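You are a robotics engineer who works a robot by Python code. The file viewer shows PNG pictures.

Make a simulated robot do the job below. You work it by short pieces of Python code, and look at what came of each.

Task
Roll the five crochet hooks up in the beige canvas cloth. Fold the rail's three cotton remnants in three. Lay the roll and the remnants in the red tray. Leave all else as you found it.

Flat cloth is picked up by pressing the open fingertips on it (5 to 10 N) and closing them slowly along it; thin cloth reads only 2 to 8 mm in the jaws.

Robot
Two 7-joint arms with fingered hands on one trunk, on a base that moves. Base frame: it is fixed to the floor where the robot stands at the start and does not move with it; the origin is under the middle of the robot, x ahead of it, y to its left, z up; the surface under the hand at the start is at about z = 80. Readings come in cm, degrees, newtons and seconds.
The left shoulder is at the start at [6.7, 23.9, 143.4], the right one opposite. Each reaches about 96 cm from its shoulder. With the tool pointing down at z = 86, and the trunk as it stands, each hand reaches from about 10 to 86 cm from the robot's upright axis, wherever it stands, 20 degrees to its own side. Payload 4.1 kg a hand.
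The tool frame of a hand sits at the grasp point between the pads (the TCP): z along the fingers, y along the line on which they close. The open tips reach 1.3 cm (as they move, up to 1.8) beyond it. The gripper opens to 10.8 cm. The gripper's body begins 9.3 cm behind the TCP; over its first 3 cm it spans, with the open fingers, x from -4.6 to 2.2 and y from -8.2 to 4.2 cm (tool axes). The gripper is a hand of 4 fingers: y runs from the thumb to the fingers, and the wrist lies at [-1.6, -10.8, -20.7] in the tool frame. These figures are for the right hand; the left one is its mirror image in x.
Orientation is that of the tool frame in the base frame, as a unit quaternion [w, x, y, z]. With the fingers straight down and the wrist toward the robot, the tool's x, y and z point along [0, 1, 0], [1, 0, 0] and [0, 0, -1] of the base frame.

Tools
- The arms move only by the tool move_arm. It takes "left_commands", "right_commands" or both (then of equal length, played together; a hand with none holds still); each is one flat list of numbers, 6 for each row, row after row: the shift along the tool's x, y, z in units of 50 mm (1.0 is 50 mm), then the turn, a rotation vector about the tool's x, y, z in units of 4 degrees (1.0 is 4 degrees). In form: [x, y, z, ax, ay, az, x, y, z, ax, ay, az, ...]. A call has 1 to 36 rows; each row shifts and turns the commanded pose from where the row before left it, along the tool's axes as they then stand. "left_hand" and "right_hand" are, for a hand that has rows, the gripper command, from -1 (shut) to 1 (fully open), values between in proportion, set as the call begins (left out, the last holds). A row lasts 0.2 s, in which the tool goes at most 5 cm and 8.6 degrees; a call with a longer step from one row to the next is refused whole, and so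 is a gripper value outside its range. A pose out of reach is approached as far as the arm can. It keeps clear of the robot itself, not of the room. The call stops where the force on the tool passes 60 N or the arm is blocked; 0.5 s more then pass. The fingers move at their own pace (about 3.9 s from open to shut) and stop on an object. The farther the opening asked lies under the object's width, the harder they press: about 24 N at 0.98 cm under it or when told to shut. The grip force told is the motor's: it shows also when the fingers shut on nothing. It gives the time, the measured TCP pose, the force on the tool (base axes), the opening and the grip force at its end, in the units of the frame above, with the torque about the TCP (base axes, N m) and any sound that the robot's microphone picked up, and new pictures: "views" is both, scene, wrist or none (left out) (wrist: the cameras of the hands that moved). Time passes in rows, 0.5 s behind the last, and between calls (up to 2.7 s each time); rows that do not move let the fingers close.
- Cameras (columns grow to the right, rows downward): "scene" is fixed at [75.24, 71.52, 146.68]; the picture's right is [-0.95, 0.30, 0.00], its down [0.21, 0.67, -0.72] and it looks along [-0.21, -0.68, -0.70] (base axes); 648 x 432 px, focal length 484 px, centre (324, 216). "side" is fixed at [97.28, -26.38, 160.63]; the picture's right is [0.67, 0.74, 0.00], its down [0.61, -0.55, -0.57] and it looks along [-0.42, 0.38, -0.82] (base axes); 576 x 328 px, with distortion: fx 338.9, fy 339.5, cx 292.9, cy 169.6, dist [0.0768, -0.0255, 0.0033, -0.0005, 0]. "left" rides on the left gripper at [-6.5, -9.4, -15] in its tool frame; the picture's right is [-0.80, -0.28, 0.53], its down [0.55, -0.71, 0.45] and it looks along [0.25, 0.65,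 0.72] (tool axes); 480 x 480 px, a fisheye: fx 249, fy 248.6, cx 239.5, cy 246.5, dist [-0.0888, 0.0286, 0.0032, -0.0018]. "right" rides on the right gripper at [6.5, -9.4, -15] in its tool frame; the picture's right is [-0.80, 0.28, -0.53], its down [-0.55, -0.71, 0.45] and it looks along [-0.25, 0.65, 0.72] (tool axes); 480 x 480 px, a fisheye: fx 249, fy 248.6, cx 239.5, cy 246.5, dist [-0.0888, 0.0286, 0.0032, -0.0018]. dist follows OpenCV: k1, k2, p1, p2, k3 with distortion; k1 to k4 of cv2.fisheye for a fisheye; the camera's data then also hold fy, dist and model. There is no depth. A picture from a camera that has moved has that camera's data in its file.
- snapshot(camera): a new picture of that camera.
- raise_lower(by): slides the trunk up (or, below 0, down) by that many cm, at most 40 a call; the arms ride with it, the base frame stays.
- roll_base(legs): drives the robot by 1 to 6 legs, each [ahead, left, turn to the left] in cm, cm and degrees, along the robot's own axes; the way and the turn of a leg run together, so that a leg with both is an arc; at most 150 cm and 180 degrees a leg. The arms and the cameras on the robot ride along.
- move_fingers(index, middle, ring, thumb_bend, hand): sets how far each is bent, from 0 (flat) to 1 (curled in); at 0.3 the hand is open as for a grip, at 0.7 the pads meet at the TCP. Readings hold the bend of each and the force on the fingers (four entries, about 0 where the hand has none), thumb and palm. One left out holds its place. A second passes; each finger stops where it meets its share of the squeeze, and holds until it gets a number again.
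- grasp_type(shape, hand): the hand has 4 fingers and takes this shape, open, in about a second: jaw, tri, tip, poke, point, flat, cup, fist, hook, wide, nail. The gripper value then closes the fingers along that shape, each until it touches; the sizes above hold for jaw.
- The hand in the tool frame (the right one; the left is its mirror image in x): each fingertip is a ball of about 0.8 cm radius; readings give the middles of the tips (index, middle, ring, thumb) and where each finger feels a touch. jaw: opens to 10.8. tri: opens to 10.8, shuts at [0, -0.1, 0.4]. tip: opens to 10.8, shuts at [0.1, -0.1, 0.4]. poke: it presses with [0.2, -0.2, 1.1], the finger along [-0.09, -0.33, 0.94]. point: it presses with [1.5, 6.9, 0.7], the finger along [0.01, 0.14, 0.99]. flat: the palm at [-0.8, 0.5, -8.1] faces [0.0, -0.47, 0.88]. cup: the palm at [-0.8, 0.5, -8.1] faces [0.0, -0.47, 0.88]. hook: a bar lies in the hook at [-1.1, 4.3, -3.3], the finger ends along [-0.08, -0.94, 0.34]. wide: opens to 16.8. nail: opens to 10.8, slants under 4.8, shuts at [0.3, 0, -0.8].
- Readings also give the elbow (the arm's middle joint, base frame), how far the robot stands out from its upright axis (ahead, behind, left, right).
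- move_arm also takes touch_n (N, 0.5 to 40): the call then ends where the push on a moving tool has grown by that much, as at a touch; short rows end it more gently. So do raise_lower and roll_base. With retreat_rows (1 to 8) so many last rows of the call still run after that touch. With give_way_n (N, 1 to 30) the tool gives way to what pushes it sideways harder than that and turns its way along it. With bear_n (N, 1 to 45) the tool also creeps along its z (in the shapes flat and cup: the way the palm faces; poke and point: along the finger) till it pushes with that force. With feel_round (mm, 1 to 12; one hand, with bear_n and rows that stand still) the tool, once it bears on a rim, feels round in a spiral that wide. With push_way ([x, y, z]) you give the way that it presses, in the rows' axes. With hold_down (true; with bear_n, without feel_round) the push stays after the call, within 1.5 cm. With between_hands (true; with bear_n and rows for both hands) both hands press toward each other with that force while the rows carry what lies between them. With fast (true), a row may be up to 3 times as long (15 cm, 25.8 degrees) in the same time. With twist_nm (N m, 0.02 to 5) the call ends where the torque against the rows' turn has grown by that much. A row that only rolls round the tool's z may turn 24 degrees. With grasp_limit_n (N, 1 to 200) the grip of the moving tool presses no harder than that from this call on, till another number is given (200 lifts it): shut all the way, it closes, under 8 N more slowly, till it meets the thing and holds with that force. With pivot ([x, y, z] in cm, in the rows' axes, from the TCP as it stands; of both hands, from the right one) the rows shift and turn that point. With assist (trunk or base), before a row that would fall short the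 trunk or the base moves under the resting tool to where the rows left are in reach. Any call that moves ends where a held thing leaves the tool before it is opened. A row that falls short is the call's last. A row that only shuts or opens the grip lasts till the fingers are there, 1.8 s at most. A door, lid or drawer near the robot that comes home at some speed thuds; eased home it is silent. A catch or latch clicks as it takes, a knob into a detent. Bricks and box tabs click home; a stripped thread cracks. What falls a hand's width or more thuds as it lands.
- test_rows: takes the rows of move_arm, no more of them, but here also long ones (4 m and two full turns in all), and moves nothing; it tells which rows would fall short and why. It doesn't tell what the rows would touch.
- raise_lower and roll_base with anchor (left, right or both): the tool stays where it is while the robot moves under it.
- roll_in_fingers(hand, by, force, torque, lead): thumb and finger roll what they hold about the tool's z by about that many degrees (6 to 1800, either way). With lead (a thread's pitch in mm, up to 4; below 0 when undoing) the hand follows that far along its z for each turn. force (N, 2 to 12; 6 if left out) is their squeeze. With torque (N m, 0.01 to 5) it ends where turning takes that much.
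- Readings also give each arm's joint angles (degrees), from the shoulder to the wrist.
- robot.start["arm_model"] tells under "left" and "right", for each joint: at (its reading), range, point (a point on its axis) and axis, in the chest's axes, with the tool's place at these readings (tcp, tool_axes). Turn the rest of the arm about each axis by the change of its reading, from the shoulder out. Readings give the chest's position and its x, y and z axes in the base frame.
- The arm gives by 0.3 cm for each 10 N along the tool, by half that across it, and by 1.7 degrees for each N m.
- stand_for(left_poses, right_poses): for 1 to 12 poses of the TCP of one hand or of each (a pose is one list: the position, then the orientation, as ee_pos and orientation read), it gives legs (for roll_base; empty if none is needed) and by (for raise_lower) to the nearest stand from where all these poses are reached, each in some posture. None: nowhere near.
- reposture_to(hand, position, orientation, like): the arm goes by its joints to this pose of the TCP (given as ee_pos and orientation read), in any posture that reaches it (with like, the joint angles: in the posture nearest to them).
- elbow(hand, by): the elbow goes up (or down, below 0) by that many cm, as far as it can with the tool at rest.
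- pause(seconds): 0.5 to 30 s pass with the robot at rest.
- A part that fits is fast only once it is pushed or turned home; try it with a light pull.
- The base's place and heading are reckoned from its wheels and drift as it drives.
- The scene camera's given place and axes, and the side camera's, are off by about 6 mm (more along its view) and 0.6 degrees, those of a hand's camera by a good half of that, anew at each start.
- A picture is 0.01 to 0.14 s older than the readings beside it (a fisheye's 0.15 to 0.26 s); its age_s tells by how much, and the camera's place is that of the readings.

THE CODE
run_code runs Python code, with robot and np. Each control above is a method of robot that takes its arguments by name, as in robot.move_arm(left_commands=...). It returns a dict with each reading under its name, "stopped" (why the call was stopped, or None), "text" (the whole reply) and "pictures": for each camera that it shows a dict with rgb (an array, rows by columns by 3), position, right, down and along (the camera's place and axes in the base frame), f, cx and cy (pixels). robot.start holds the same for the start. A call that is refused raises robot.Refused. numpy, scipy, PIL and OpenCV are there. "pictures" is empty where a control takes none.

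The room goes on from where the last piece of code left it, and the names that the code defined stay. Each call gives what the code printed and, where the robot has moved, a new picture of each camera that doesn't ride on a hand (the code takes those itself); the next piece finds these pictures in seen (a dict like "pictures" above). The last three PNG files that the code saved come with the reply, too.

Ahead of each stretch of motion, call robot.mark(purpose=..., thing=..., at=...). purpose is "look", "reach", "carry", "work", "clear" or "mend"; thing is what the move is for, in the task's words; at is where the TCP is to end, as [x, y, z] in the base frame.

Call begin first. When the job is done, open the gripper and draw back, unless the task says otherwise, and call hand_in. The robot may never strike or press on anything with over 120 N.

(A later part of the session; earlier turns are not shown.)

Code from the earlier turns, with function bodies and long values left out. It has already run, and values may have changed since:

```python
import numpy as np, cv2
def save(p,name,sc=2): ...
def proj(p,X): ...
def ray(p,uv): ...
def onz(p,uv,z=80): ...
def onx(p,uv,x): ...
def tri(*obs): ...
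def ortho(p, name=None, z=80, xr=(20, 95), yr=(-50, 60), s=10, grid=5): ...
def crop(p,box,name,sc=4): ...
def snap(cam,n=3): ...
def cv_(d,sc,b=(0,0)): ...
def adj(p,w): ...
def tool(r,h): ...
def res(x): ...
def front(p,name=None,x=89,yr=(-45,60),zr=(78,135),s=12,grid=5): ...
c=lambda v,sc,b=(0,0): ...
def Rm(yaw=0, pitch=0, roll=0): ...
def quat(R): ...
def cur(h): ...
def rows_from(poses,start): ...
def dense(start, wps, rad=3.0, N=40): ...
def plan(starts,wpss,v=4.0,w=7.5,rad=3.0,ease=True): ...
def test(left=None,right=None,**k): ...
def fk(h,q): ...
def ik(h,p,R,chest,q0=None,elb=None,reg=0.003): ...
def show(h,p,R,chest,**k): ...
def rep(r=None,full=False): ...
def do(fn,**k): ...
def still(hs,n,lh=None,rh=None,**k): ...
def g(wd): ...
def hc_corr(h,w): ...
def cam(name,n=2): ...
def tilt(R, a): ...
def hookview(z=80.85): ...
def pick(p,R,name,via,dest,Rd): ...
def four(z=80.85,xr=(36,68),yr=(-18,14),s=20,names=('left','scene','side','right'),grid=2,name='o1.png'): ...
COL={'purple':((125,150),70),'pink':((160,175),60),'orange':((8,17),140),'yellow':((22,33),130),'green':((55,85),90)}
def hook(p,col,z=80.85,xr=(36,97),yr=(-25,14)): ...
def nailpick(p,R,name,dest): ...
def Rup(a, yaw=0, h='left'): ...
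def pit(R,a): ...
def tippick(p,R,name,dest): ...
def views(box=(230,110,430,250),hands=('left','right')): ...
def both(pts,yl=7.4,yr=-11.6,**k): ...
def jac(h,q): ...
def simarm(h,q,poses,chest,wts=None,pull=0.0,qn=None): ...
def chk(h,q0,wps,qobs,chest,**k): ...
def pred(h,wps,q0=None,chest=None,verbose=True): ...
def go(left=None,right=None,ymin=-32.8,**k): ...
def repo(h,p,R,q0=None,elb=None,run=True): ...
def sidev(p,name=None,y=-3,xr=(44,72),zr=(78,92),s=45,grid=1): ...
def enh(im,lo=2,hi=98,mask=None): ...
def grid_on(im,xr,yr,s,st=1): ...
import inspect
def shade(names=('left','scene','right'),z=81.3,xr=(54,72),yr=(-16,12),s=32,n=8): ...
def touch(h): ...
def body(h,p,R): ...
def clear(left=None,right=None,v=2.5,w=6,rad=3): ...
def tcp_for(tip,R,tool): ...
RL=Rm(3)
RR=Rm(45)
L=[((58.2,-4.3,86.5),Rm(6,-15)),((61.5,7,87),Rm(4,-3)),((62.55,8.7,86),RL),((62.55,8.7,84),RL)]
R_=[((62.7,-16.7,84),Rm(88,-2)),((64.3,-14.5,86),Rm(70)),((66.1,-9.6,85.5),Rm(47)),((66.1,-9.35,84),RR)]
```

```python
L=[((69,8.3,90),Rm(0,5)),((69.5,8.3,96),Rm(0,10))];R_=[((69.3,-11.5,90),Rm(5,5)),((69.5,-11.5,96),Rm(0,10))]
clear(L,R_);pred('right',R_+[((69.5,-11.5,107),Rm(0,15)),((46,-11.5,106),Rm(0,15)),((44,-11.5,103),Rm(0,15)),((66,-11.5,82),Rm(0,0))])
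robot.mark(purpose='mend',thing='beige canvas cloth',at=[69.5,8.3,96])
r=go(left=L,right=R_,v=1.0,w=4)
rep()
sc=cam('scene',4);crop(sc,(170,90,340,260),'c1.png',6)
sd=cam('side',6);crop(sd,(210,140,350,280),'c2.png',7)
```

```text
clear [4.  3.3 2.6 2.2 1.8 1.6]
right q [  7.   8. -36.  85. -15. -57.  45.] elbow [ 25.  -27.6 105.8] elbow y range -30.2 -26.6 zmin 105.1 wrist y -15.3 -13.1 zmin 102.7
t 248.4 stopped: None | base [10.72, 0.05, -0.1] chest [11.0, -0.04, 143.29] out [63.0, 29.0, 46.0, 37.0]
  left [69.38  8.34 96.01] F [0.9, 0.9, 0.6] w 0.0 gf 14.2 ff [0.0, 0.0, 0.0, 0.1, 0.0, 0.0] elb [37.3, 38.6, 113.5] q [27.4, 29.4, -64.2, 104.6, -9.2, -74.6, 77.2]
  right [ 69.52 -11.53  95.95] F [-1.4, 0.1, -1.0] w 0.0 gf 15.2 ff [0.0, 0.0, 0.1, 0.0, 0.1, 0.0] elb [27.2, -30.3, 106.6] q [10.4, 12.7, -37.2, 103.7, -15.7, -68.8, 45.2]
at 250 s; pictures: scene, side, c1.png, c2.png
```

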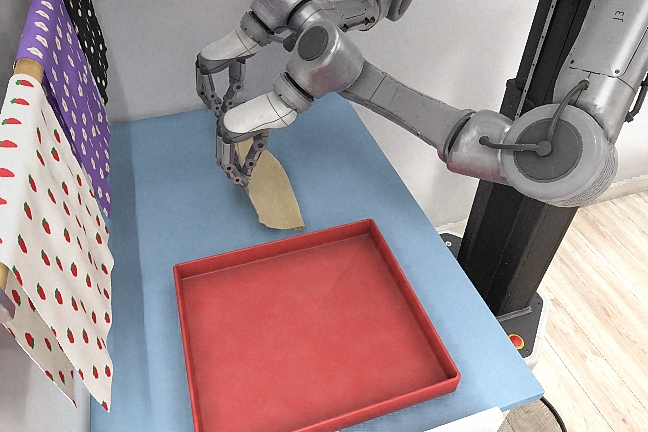

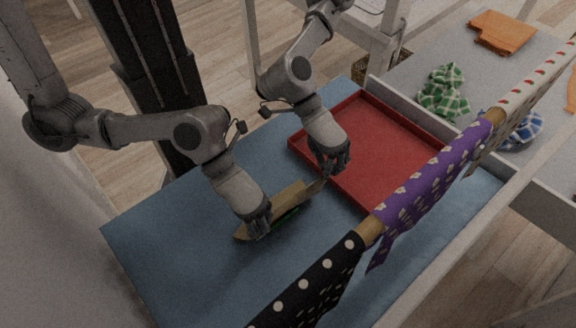

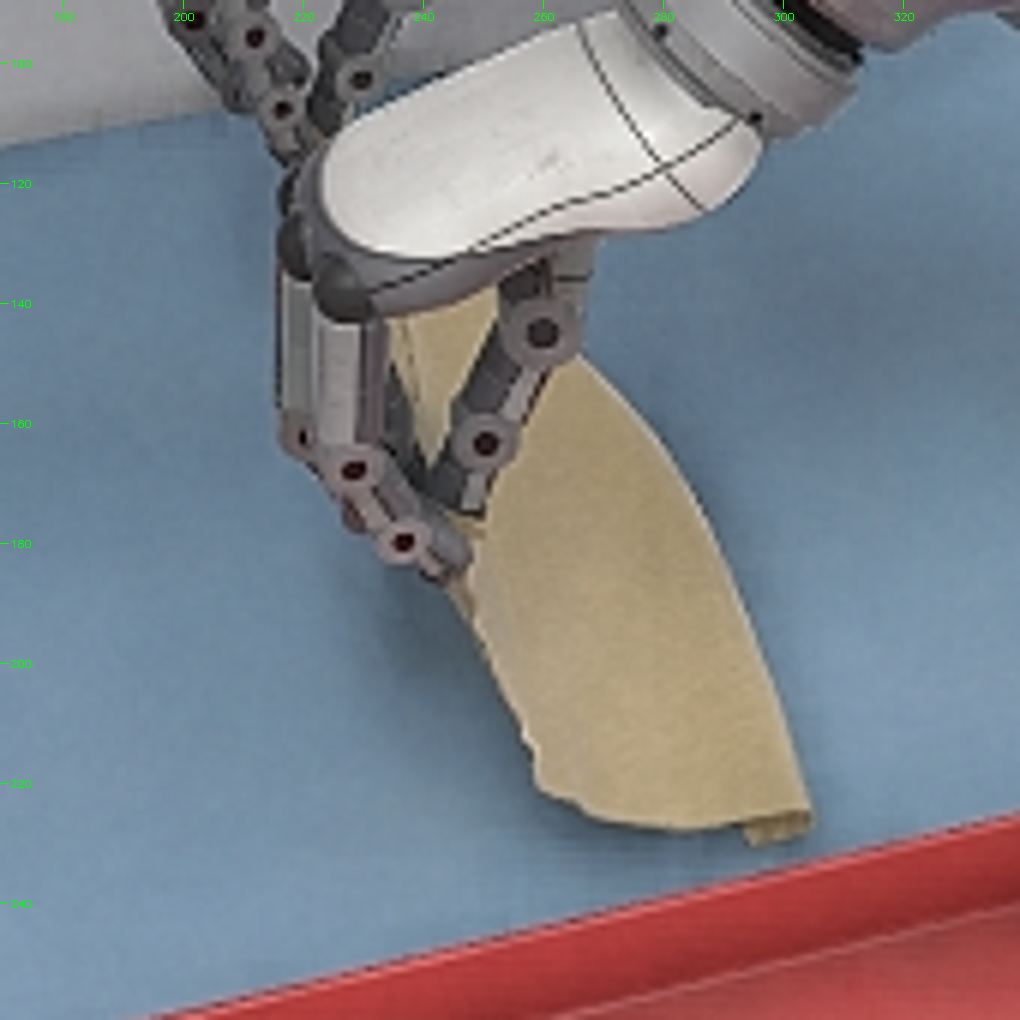

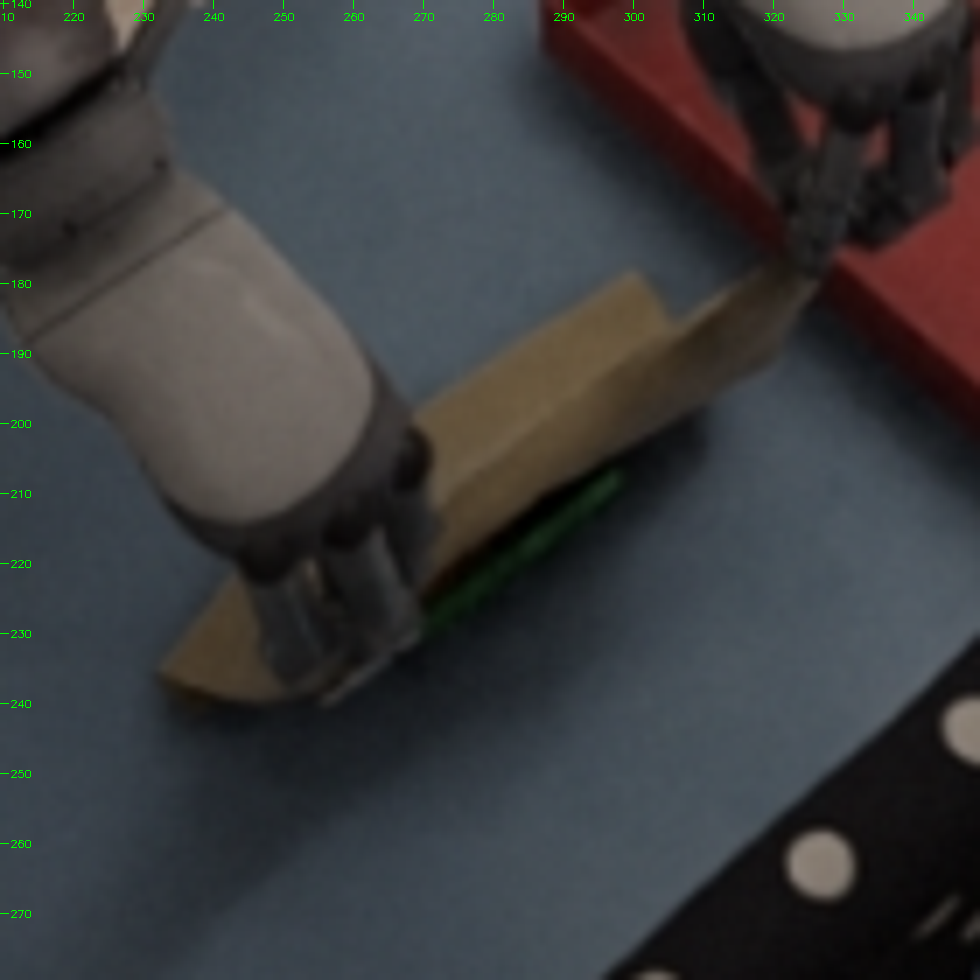

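```python
L=[((62,8.3,99),Rm(0,10)),((57,8.3,101.5),Rm(0,10)),((54,8.3,105.5),Rm(0,10))];R_=[((62,-11.5,99),Rm(0,10)),((57,-11.5,101.5),Rm(0,10)),((54,-11.5,105.5),Rm(0,10))]
clear(L,R_);pred('right',R_)
robot.mark(purpose='mend',thing='beige canvas cloth',at=[54,8.3,105.5])
r=go(left=L,right=R_,v=1.3,w=4)
rep()
sc=cam('scene',4);crop(sc,(200,40,400,260),'c1.png',5)
sd=cam('side',6);crop(sd,(190,100,350,280),'c2.png',6)
save(np.hstack([cam(h,2)['rgb'] for h in('left','right')]),'l.png',2)
```

```text
clear [1.5 1.6 1.6 1.6 1.6 1.6 1.6 1.6 1.6]
right q [ -3.  13. -46. 135. -26. -89.  40.] elbow [ 17.8 -30.5 105.5] elbow y range -31.2 -30.3 zmin 105.5 wrist y -13.1 -13.0 zmin 115.2
t 253.5 stopped: None | base [10.72, 0.05, -0.1] chest [10.83, -0.02, 143.36] out [47.0, 29.0, 48.0, 38.0]
  left [ 53.97   8.36 105.42] F [0.4, -1.2, 0.8] w 0.0 gf 15.0 ff [0.0, 0.1, 0.1, 0.1, 0.0, 0.0] elb [31.8, 40.2, 111.5] q [19.2, 31.0, -69.8, 135.3, -18.6, -100.1, 74.4]
  right [ 53.95 -11.48 105.5 ] F [3.6, 0.9, -2.8] w 0.0 gf 15.2 ff [0.0, 0.0, 0.1, 0.1, 0.0, 0.0] elb [17.6, -30.5, 105.5] q [-3.0, 13.1, -45.9, 134.9, -26.2, -89.0, 40.7]
at 255 s; pictures: scene, side, c1.png, c2.png, l.png
```

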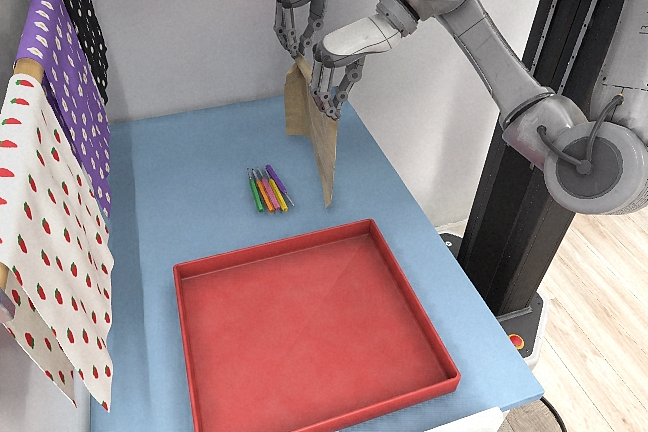

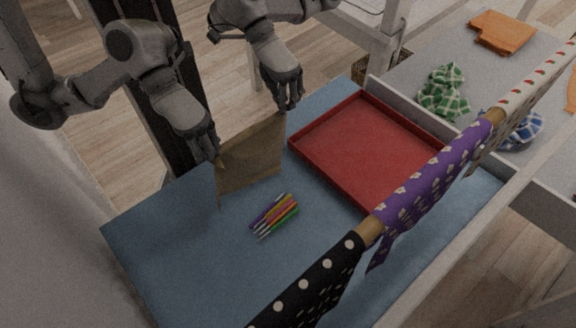

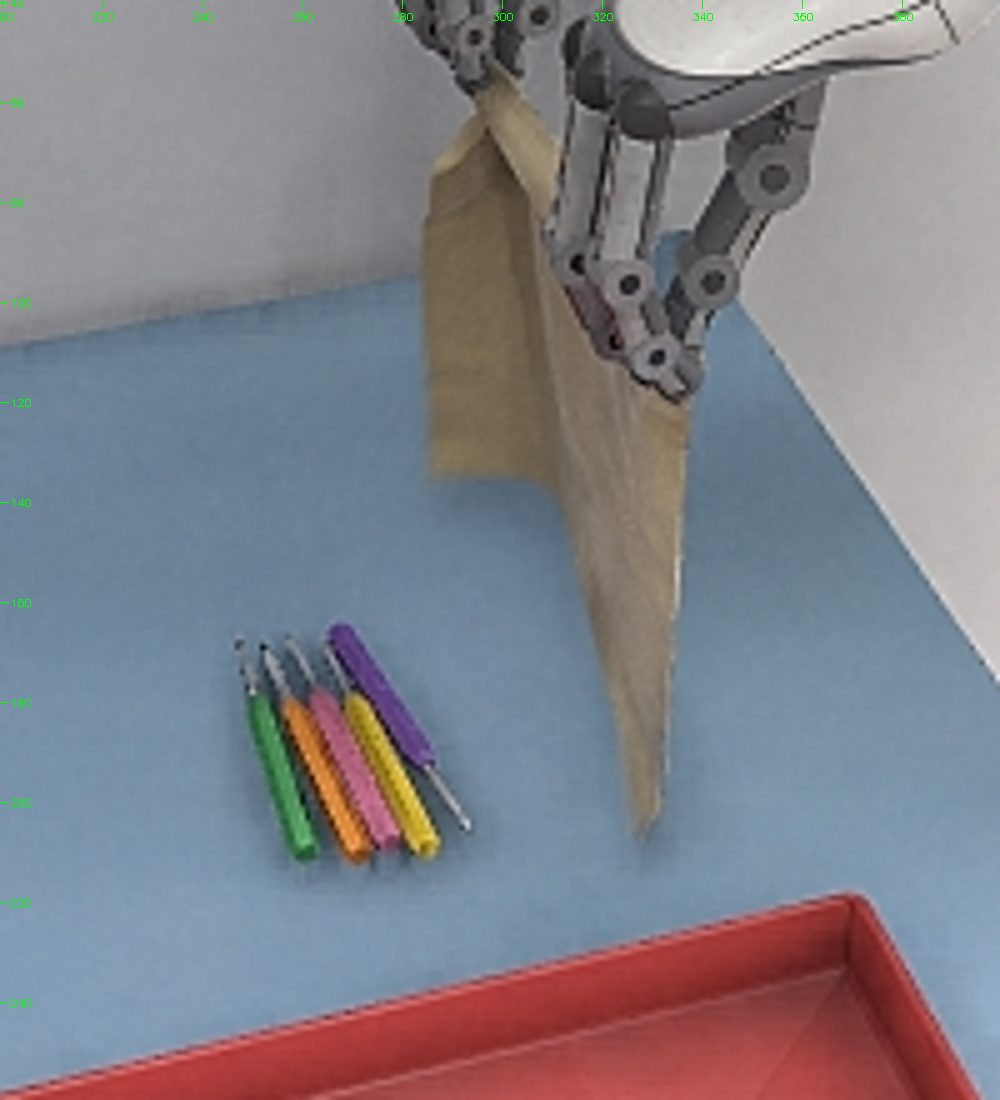

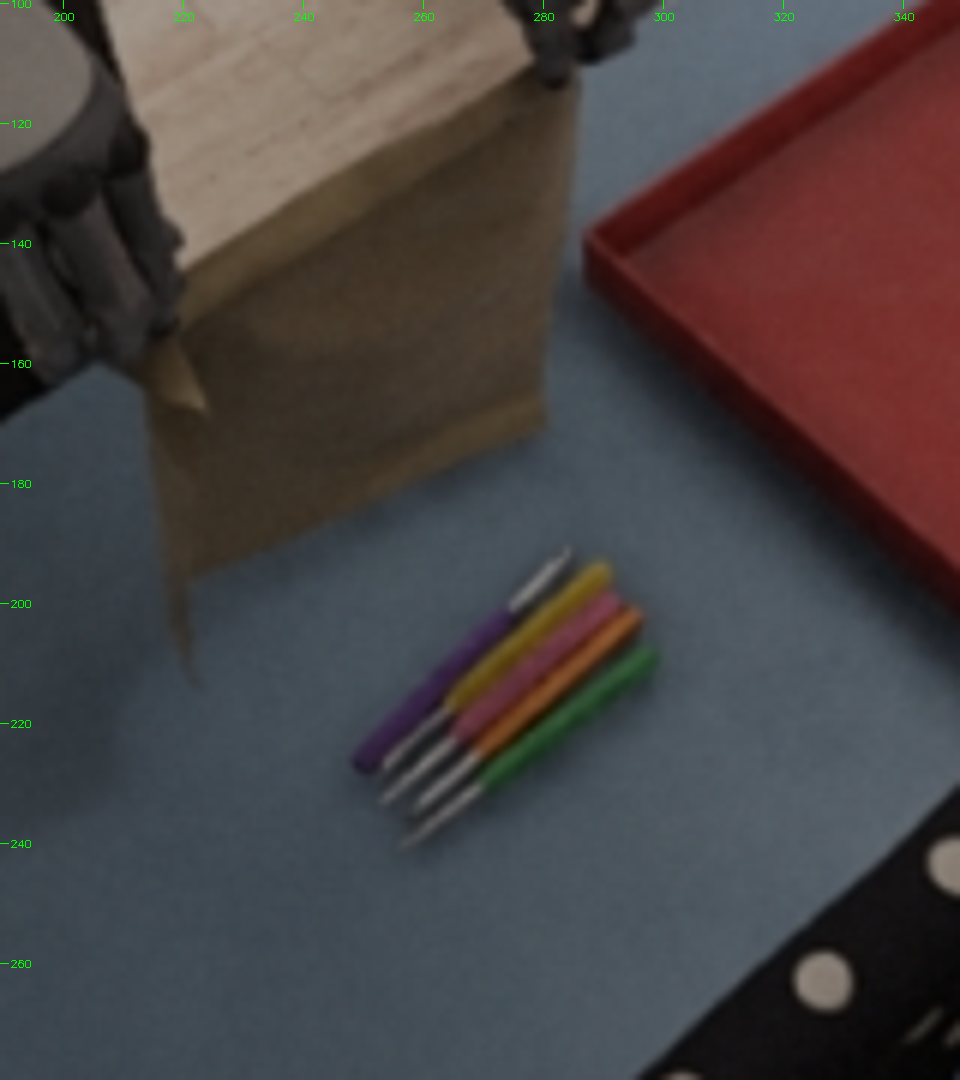

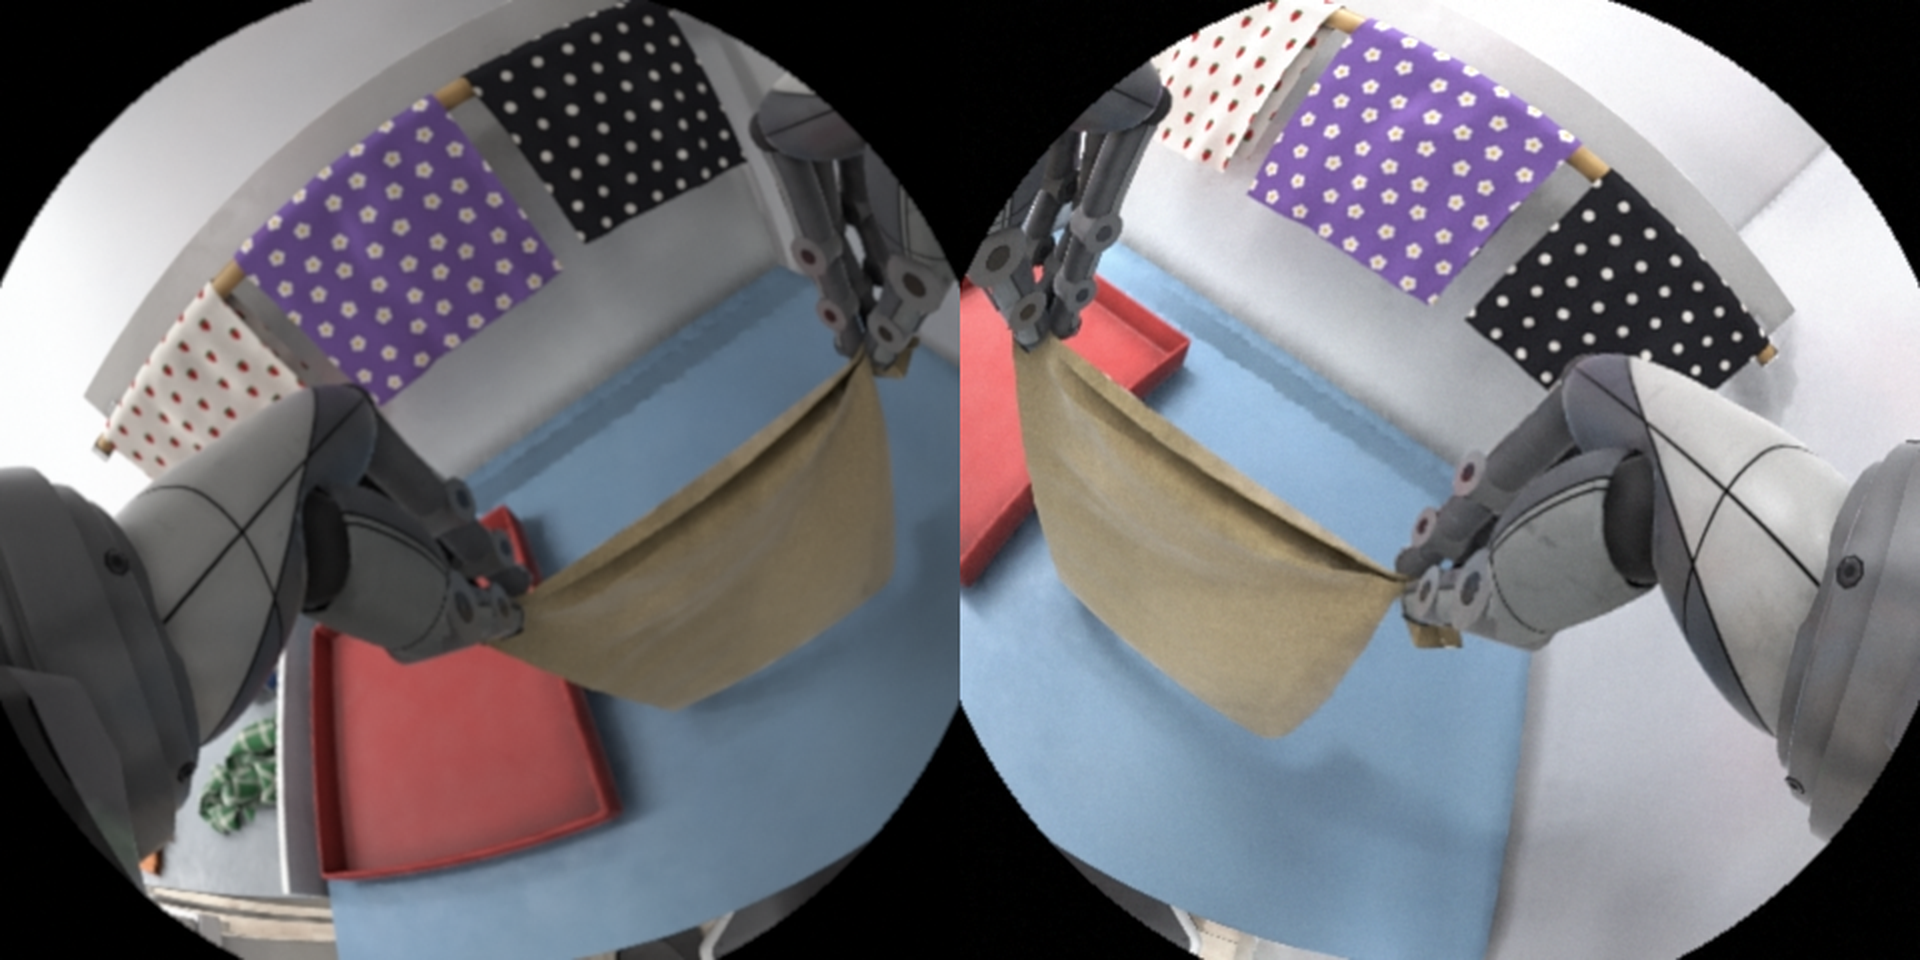

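```python
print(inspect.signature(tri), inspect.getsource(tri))
sc=cam('scene',4);sd=cam('side',4)
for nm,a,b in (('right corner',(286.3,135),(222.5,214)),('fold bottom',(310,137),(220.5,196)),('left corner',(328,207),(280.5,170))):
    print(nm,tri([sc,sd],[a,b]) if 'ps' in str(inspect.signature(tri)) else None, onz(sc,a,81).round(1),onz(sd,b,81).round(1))
print(COL)
for k in COL: print(k,hook(sc,k,z=80.65,xr=(55,75),yr=(-16,10)),hook(sd,k,z=80.65,xr=(55,75),yr=(-16,10)))
```

```text
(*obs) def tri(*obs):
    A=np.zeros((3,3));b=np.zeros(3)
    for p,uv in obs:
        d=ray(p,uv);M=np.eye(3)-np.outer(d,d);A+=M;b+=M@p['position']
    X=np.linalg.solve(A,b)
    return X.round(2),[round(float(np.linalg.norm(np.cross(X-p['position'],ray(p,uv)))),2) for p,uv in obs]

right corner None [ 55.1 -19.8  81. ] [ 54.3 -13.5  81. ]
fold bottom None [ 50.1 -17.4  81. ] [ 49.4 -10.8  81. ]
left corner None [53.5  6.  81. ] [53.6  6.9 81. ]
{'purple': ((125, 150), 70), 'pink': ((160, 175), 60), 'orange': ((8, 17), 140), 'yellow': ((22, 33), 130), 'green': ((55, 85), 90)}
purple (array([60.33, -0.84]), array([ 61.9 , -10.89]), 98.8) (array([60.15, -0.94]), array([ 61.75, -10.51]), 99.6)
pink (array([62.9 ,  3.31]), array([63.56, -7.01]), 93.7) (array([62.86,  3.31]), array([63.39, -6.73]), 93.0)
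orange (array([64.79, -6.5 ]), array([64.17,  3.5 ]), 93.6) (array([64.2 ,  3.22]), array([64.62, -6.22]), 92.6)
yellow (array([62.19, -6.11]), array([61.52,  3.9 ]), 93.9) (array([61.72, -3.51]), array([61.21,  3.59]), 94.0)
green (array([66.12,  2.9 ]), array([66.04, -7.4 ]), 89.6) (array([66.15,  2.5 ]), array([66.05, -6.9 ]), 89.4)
at 259 s; pictures: none, as the robot has not moved
```

```python
for nm,a,b in (('right corner',(286.3,135),(222.5,214)),('fold bottom',(310,137),(220.5,196)),('left corner',(328,207),(280.5,170))):
    print(nm,tri((sc,a),(sd,b)))
def two(wps,dy=19.8): 
    return [((x,y+dy/2,z),R) for (x,y,z),R in wps],[((x,y-dy/2,z),R) for (x,y,z),R in wps]
W_=[((46,-5,105),Rm(0,-3)),((41,-6,102.8),Rm(0,-8)),((43,-5,99.5),Rm(0,-8)),((50,-3,91),Rm(0,-5)),((55.5,-1.8,84.5),Rm(0,0)),((58,-1.6,82.3),Rm(0,0))]
L,R_=two(W_)
clear(L,R_);pred('right',R_);pred('left',L);print(test(L,R_)['text'])
```

```text
right corner (array([ 56.39, -14.15,  85.05]), [0.05, 0.05])
fold bottom (array([ 51.82, -11.63,  85.19]), [0.09, 0.09])
left corner (array([53.79,  6.65, 81.53]), [0.13, 0.13])
clear [1.6 1.6 1.6 1.6 1.6 1.6 1.6 1.6 1.6 1.6 1.6 1.6 1.6 1.6 1.6 1.6 1.6 1.6]
right q [ -3.  12. -41.  96. -20. -59.  49.] elbow [ 18.1 -29.8 105.5] elbow y range -32.7 -29.8 zmin 105.5 wrist y -17.3 -13.1 zmin 103.0
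left q [ 16.  27. -71.  96. -13. -67.  82.] elbow [ 30.   38.1 109.8] elbow y range 34.0 39.6 zmin 107.7 wrist y 5.8 9.9 zmin 103.0
every row is in reach
left fingertips at the last pose, as now bent (base frame): [[58.4, 7.3, 81.8], [58.3, 9.2, 81.8], [58.1, 11.1, 82.2], [57.2, 8.2, 81.9]]
right fingertips at the last pose, as now bent (base frame): [[58.4, -10.5, 81.8], [58.3, -12.5, 81.8], [58.0, -14.2, 82.3], [57.3, -11.4, 81.9]]
at 261 s; pictures: scene, side
```

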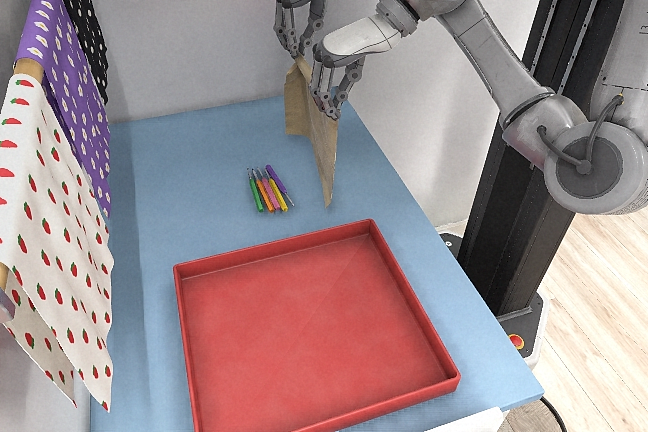

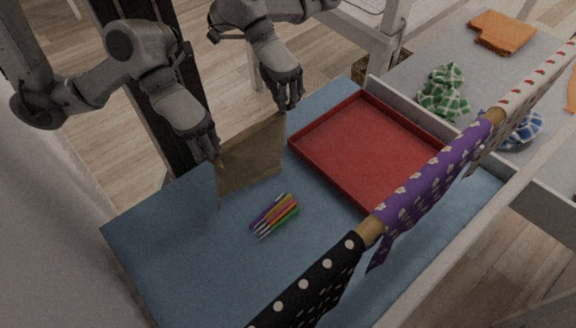

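```python
L=[((44,7.6,105.5),Rm(0,-8)),((34,7,103.5),Rm(0,-24)),((33.5,7,99.5),Rm(0,-24)),((41,7.5,93),Rm(0,-16)),((51,8.2,86),Rm(0,-5)),((57,8.4,82.6),Rm(0,0))]
R_=[((44,-12.2,103.5),Rm(0,-8)),((34,-12.8,100.5),Rm(0,-24)),((33,-12.8,96.5),Rm(0,-24)),((39.5,-12.3,91),Rm(0,-16)),((48.5,-11.5,85.3),Rm(0,-5)),((54.3,-11.3,82.6),Rm(0,0))]
clear(L,R_);pred('right',R_);pred('left',L);print(test(L,R_)['text'])
```

```text
clear [1.6 1.6 1.7 1.8 1.9 2.  2.1 2.1 2.2 2.2 2.2 2.2 2.1 2.  2.  2.  2.  2.
 2.  2.  2.  2.  2. ]
right q [ -7.  13. -43. 100. -23. -60.  50.] elbow [ 14.8 -30.2 105.6] elbow y range -31.4 -28.6 zmin 105.5 wrist y -14.4 -12.9 zmin 103.3
left q [ 14.  27. -69.  98. -15. -68.  81.] elbow [ 28.5  38.  109.3] elbow y range 34.5 39.9 zmin 107.0 wrist y 8.6 10.0 zmin 103.3
left hand would fall short: row 4 (row 4: the arm would meet the robot's body; short by 4.7 cm and 7.0 degrees; another posture of the arm reaches the last pose; with assist the robot looks for a place from which the rows are in reach)
left fingertips at the last pose, as now bent (base frame): [[57.4, 7.4, 82.2], [57.4, 9.3, 82.2], [57.2, 11.2, 82.6], [56.2, 8.3, 82.3]]
right fingertips at the last pose, as now bent (base frame): [[54.7, -10.3, 82.1], [54.6, -12.3, 82.1], [54.3, -14.0, 82.6], [53.6, -11.2, 82.2]]
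at 264 s; pictures: scene, side
```

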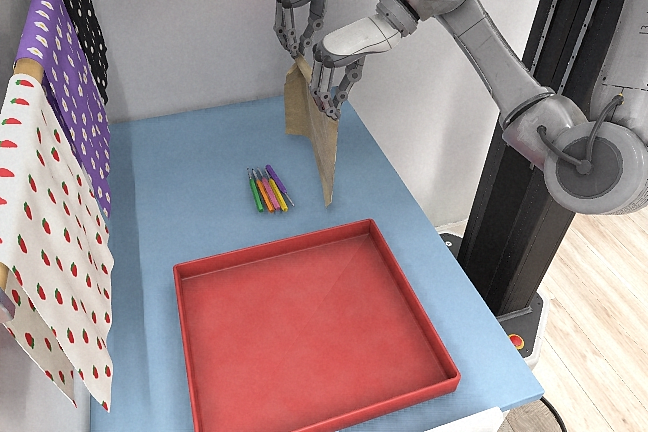

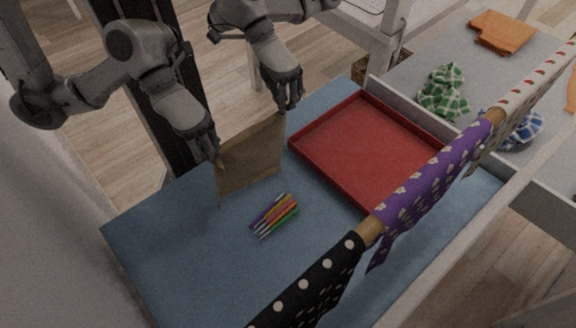

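```python
robot.mark(purpose='mend',thing='beige canvas cloth',at=[45,8.3,105.5])
r=do('roll_base',legs=[[-9,0,0]]);rep()
L=[((39,7.6,105.2),Rm(0,-4)),((34,7,103.5),Rm(0,-18)),((33.5,7,99.5),Rm(0,-18)),((41,7.5,93),Rm(0,-12)),((51,8.2,86),Rm(0,-4)),((57,8.4,82.6),Rm(0,0))]
R_=[((39,-12.2,103.5),Rm(0,-4)),((34,-12.8,100.5),Rm(0,-18)),((33,-12.8,96.5),Rm(0,-18)),((39.5,-12.3,91),Rm(0,-12)),((48.5,-11.5,85.3),Rm(0,-4)),((54.3,-11.3,82.6),Rm(0,0))]
clear(L,R_);pred('right',R_);pred('left',L);print(test(L,R_)['text'])
```

```text
t 265.9 stopped: None | base [1.94, -0.21, -0.4] chest [1.88, -0.06, 143.37] out [47.0, 29.0, 48.0, 39.0]
  left [ 45.11   8.26 105.46] F [0.4, 1.5, 0.8] w 0.0 gf 15.1 ff [0.0, 0.1, 0.0, 0.1, 0.0, 0.0] elb [23.1, 40.2, 111.5] q [19.3, 31.0, -69.7, 135.2, -18.4, -100.1, 74.4]
  right [ 45.07 -11.58 105.51] F [0.8, 1.5, -0.1] w 0.0 gf 14.6 ff [0.0, 0.1, 0.0, 0.1, 0.1, 0.0] elb [8.8, -30.5, 105.5] q [-2.9, 13.1, -45.8, 134.8, -26.1, -89.0, 40.7]
clear [1.6 1.7 1.8 2.  2.1 2.2 2.2 2.2 2.1 2.  2.  2.  2.  2.  2.  2.  2.  2.
 2. ]
right q [  4.  10. -38.  89. -16. -59.  47.] elbow [ 13.8 -28.5 105.6] elbow y range -30.4 -28.5 zmin 105.4 wrist y -14.4 -12.9 zmin 103.3
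left q [ 22.  23. -64.  86.  -7. -62.  75.] elbow [ 24.8  35.1 110.2] elbow y range 35.1 39.9 zmin 108.5 wrist y 8.6 10.0 zmin 103.3
every row is in reach
left fingertips at the last pose, as now bent (base frame): [[57.5, 7.4, 82.1], [57.4, 9.3, 82.1], [57.2, 11.2, 82.5], [56.3, 8.3, 82.2]]
right fingertips at the last pose, as now bent (base frame): [[54.7, -10.3, 82.1], [54.6, -12.3, 82.1], [54.3, -14.0, 82.6], [53.6, -11.2, 82.2]]
at 267 s; pictures: scene, side
```

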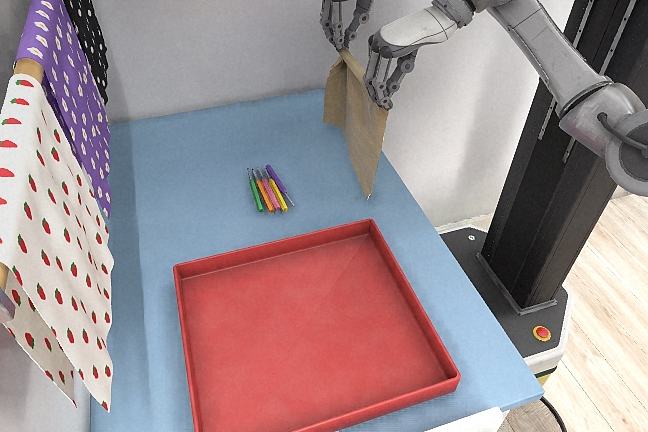

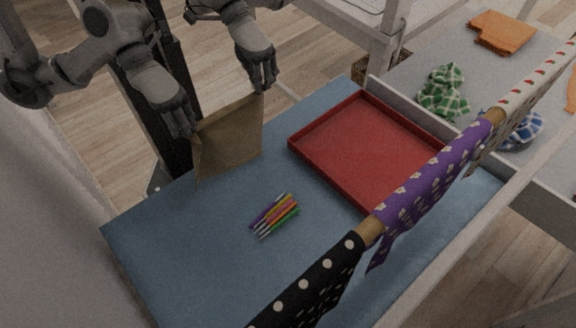

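```python
L=[((39,7.6,105.2),Rm(0,-4)),((34,7,103.5),Rm(0,-15)),((33.8,7,100),Rm(0,-15)),((42,7.5,95),Rm(0,-10)),((51.5,8.2,87.5),Rm(0,-4)),((57,8.4,82.6),Rm(0,0))]
R_=[((39,-12.2,103.5),Rm(0,-4)),((34,-12.8,100.5),Rm(0,-15)),((33.3,-12.8,97),Rm(0,-15)),((40.3,-12.3,92.8),Rm(0,-10)),((49,-11.5,86.6),Rm(0,-4)),((54.3,-11.3,82.6),Rm(0,0))]
robot.mark(purpose='mend',thing='beige canvas cloth',at=[57,8.4,82.6])
r=go(left=L,right=R_,v=1.8,w=5)
rep()
ps=four(z=80.3,xr=(32,70),yr=(-20,14),s=22)
sc,hh=views(box=(230,110,430,260))
```

```text
t 272.8 stopped: None | base [1.98, -0.21, -0.4] chest [2.19, -0.07, 143.41] out [60.0, 29.0, 45.0, 38.0]
  left [57.09  8.35 82.65] F [1.0, 1.9, 1.6] w 0.0 gf 14.7 ff [0.0, 0.0, 0.1, 0.1, 0.0, 0.0] elb [28.7, 37.4, 113.1] q [28.2, 27.8, -75.0, 88.3, -3.8, -62.4, 86.2]
  right [ 54.38 -11.28  82.62] F [1.7, -0.3, -0.6] w 0.0 gf 14.8 ff [0.0, 0.1, 0.0, 0.0, 0.0, 0.0] elb [14.6, -30.2, 105.9] q [5.1, 12.5, -41.8, 90.4, -15.3, -59.9, 50.6]
at 276 s; pictures: scene, side, o1.png, c1.png, l.png
```

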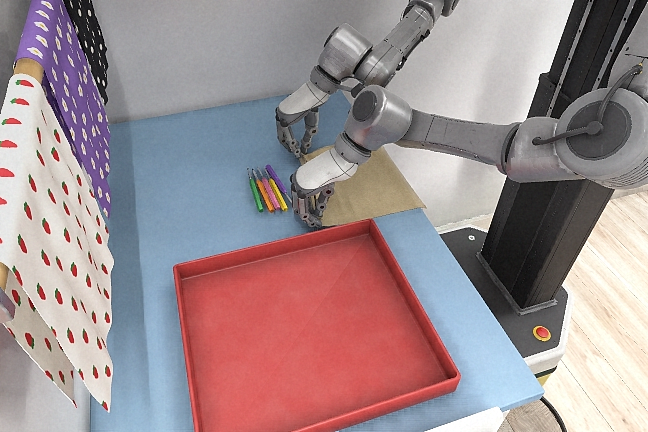

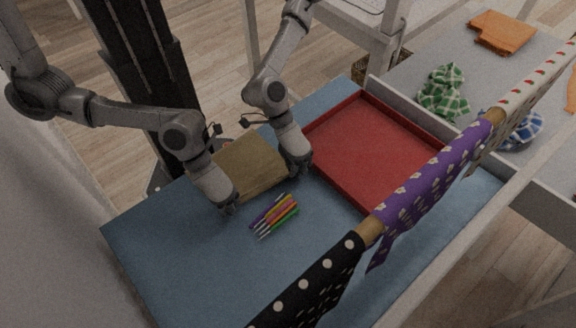

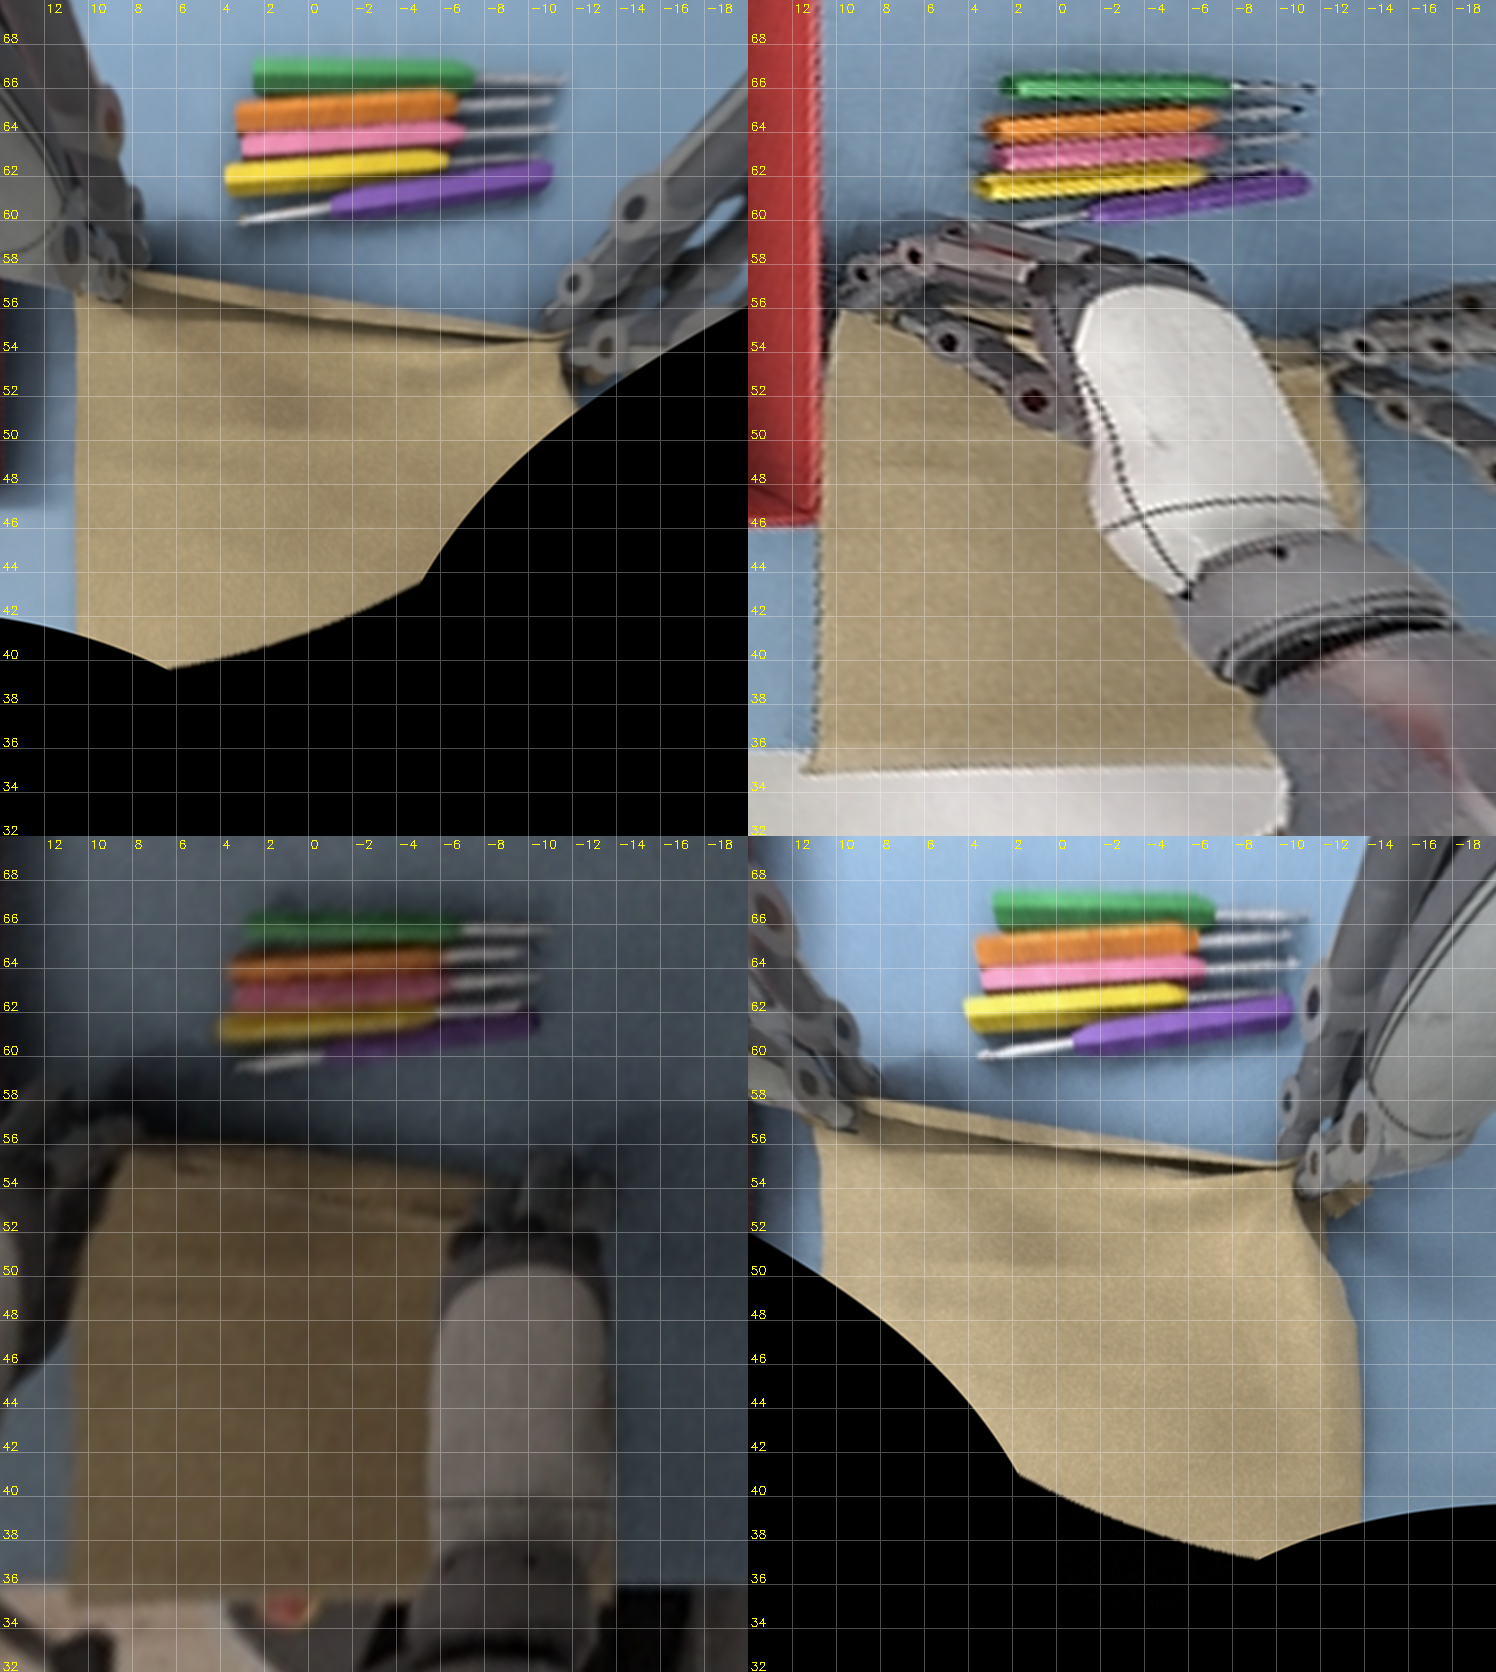

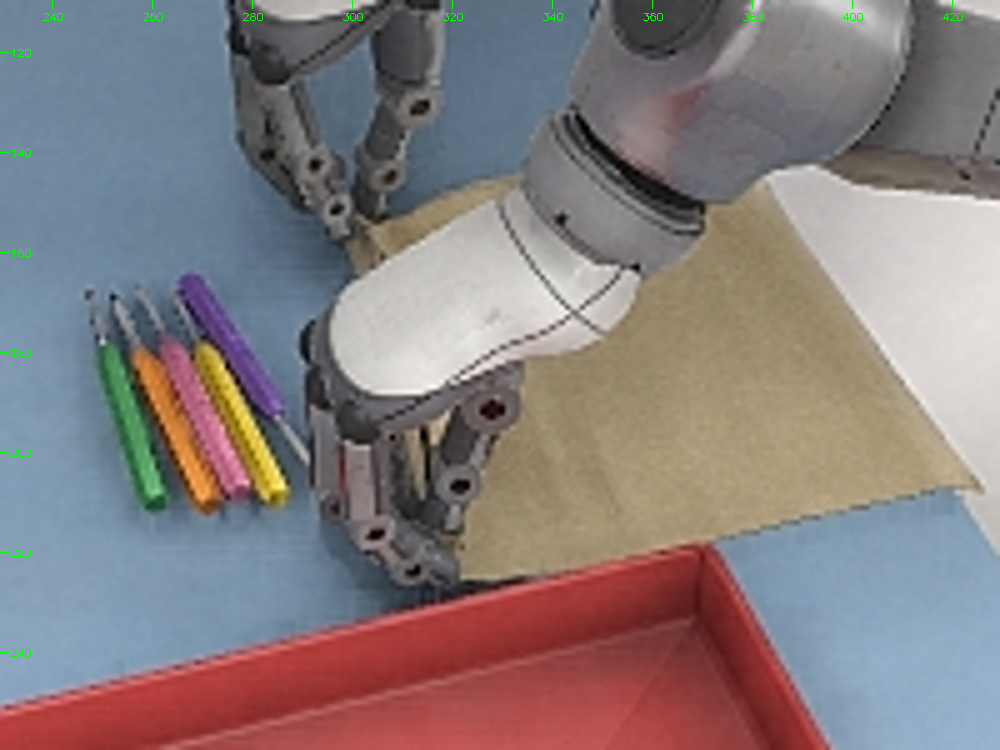

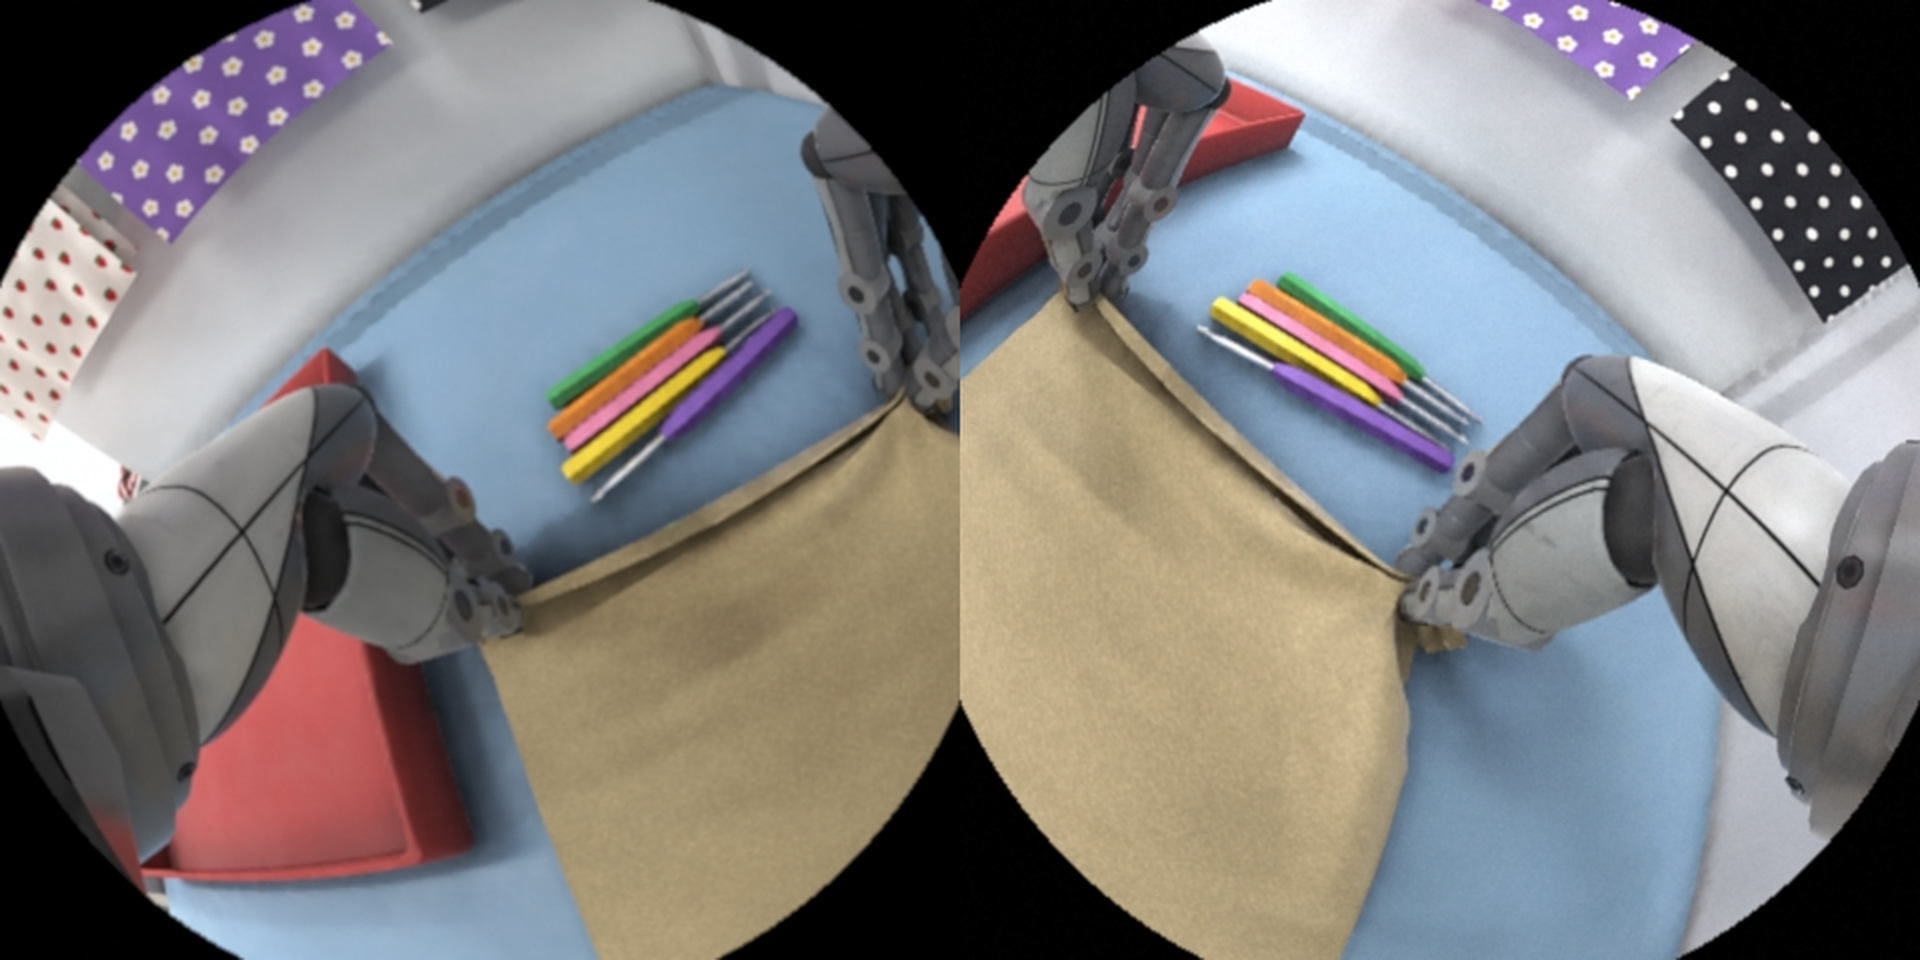

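```python
robot.mark(purpose='clear',thing='beige canvas cloth',at=[57.1,8.35,82.65])
r=still(['left','right'],2,lh=g(3.0),rh=g(3.0));rep(full=True)
a=cam('left',8);b=cam('right',8)
crop(a,(260,125,410,260),'c1.png',8);crop(b,(110,125,270,250),'c2.png',8)
ps=four(z=80.5,xr=(46,70),yr=(-18,14),s=26)
```

```text
t 277.5 stopped: None | base [1.98, -0.21, -0.4] chest [2.17, -0.06, 143.34] out [62.0, 29.0, 45.0, 38.0]
  left [57.08  8.39 82.66] F [1.2, 3.2, 1.8] w 3.15 gf 0.0 ff [0.0, 0.1, 0.0, 0.0, 0.0, 0.0] elb [28.7, 37.4, 113.1] q [28.3, 27.9, -75.1, 88.4, -3.9, -62.4, 86.4]
     tips [[59.41, 7.51, 82.29], [59.38, 9.21, 82.26], [59.38, 11.12, 82.66], [54.67, 8.46, 82.39]] tool [[-0.87, 2.33, 0.37], [0.83, 2.3, 0.4], [2.74, 2.29, 0.0], [0.06, -2.41, 0.27]] [0.59, 0.58, 0.59, 0.58]
  right [ 54.32 -11.32  82.64] F [1.5, -0.7, -0.4] w 2.95 gf 0.1 ff [0.1, 0.0, 0.0, 0.0, 0.0, 0.0] elb [14.5, -30.2, 105.9] q [5.0, 12.5, -41.7, 90.7, -15.3, -60.0, 50.6]
     tips [[56.62, -10.39, 82.3], [56.58, -12.27, 82.21], [56.68, -14.06, 82.58], [51.93, -11.4, 82.38]] tool [[0.92, 2.3, 0.33], [-0.96, 2.26, 0.43], [-2.75, 2.35, 0.06], [-0.07, -2.39, 0.27]] [0.59, 0.59, 0.59, 0.59]
at 278 s; pictures: scene, side, c1.png, c2.png, o1.png
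```

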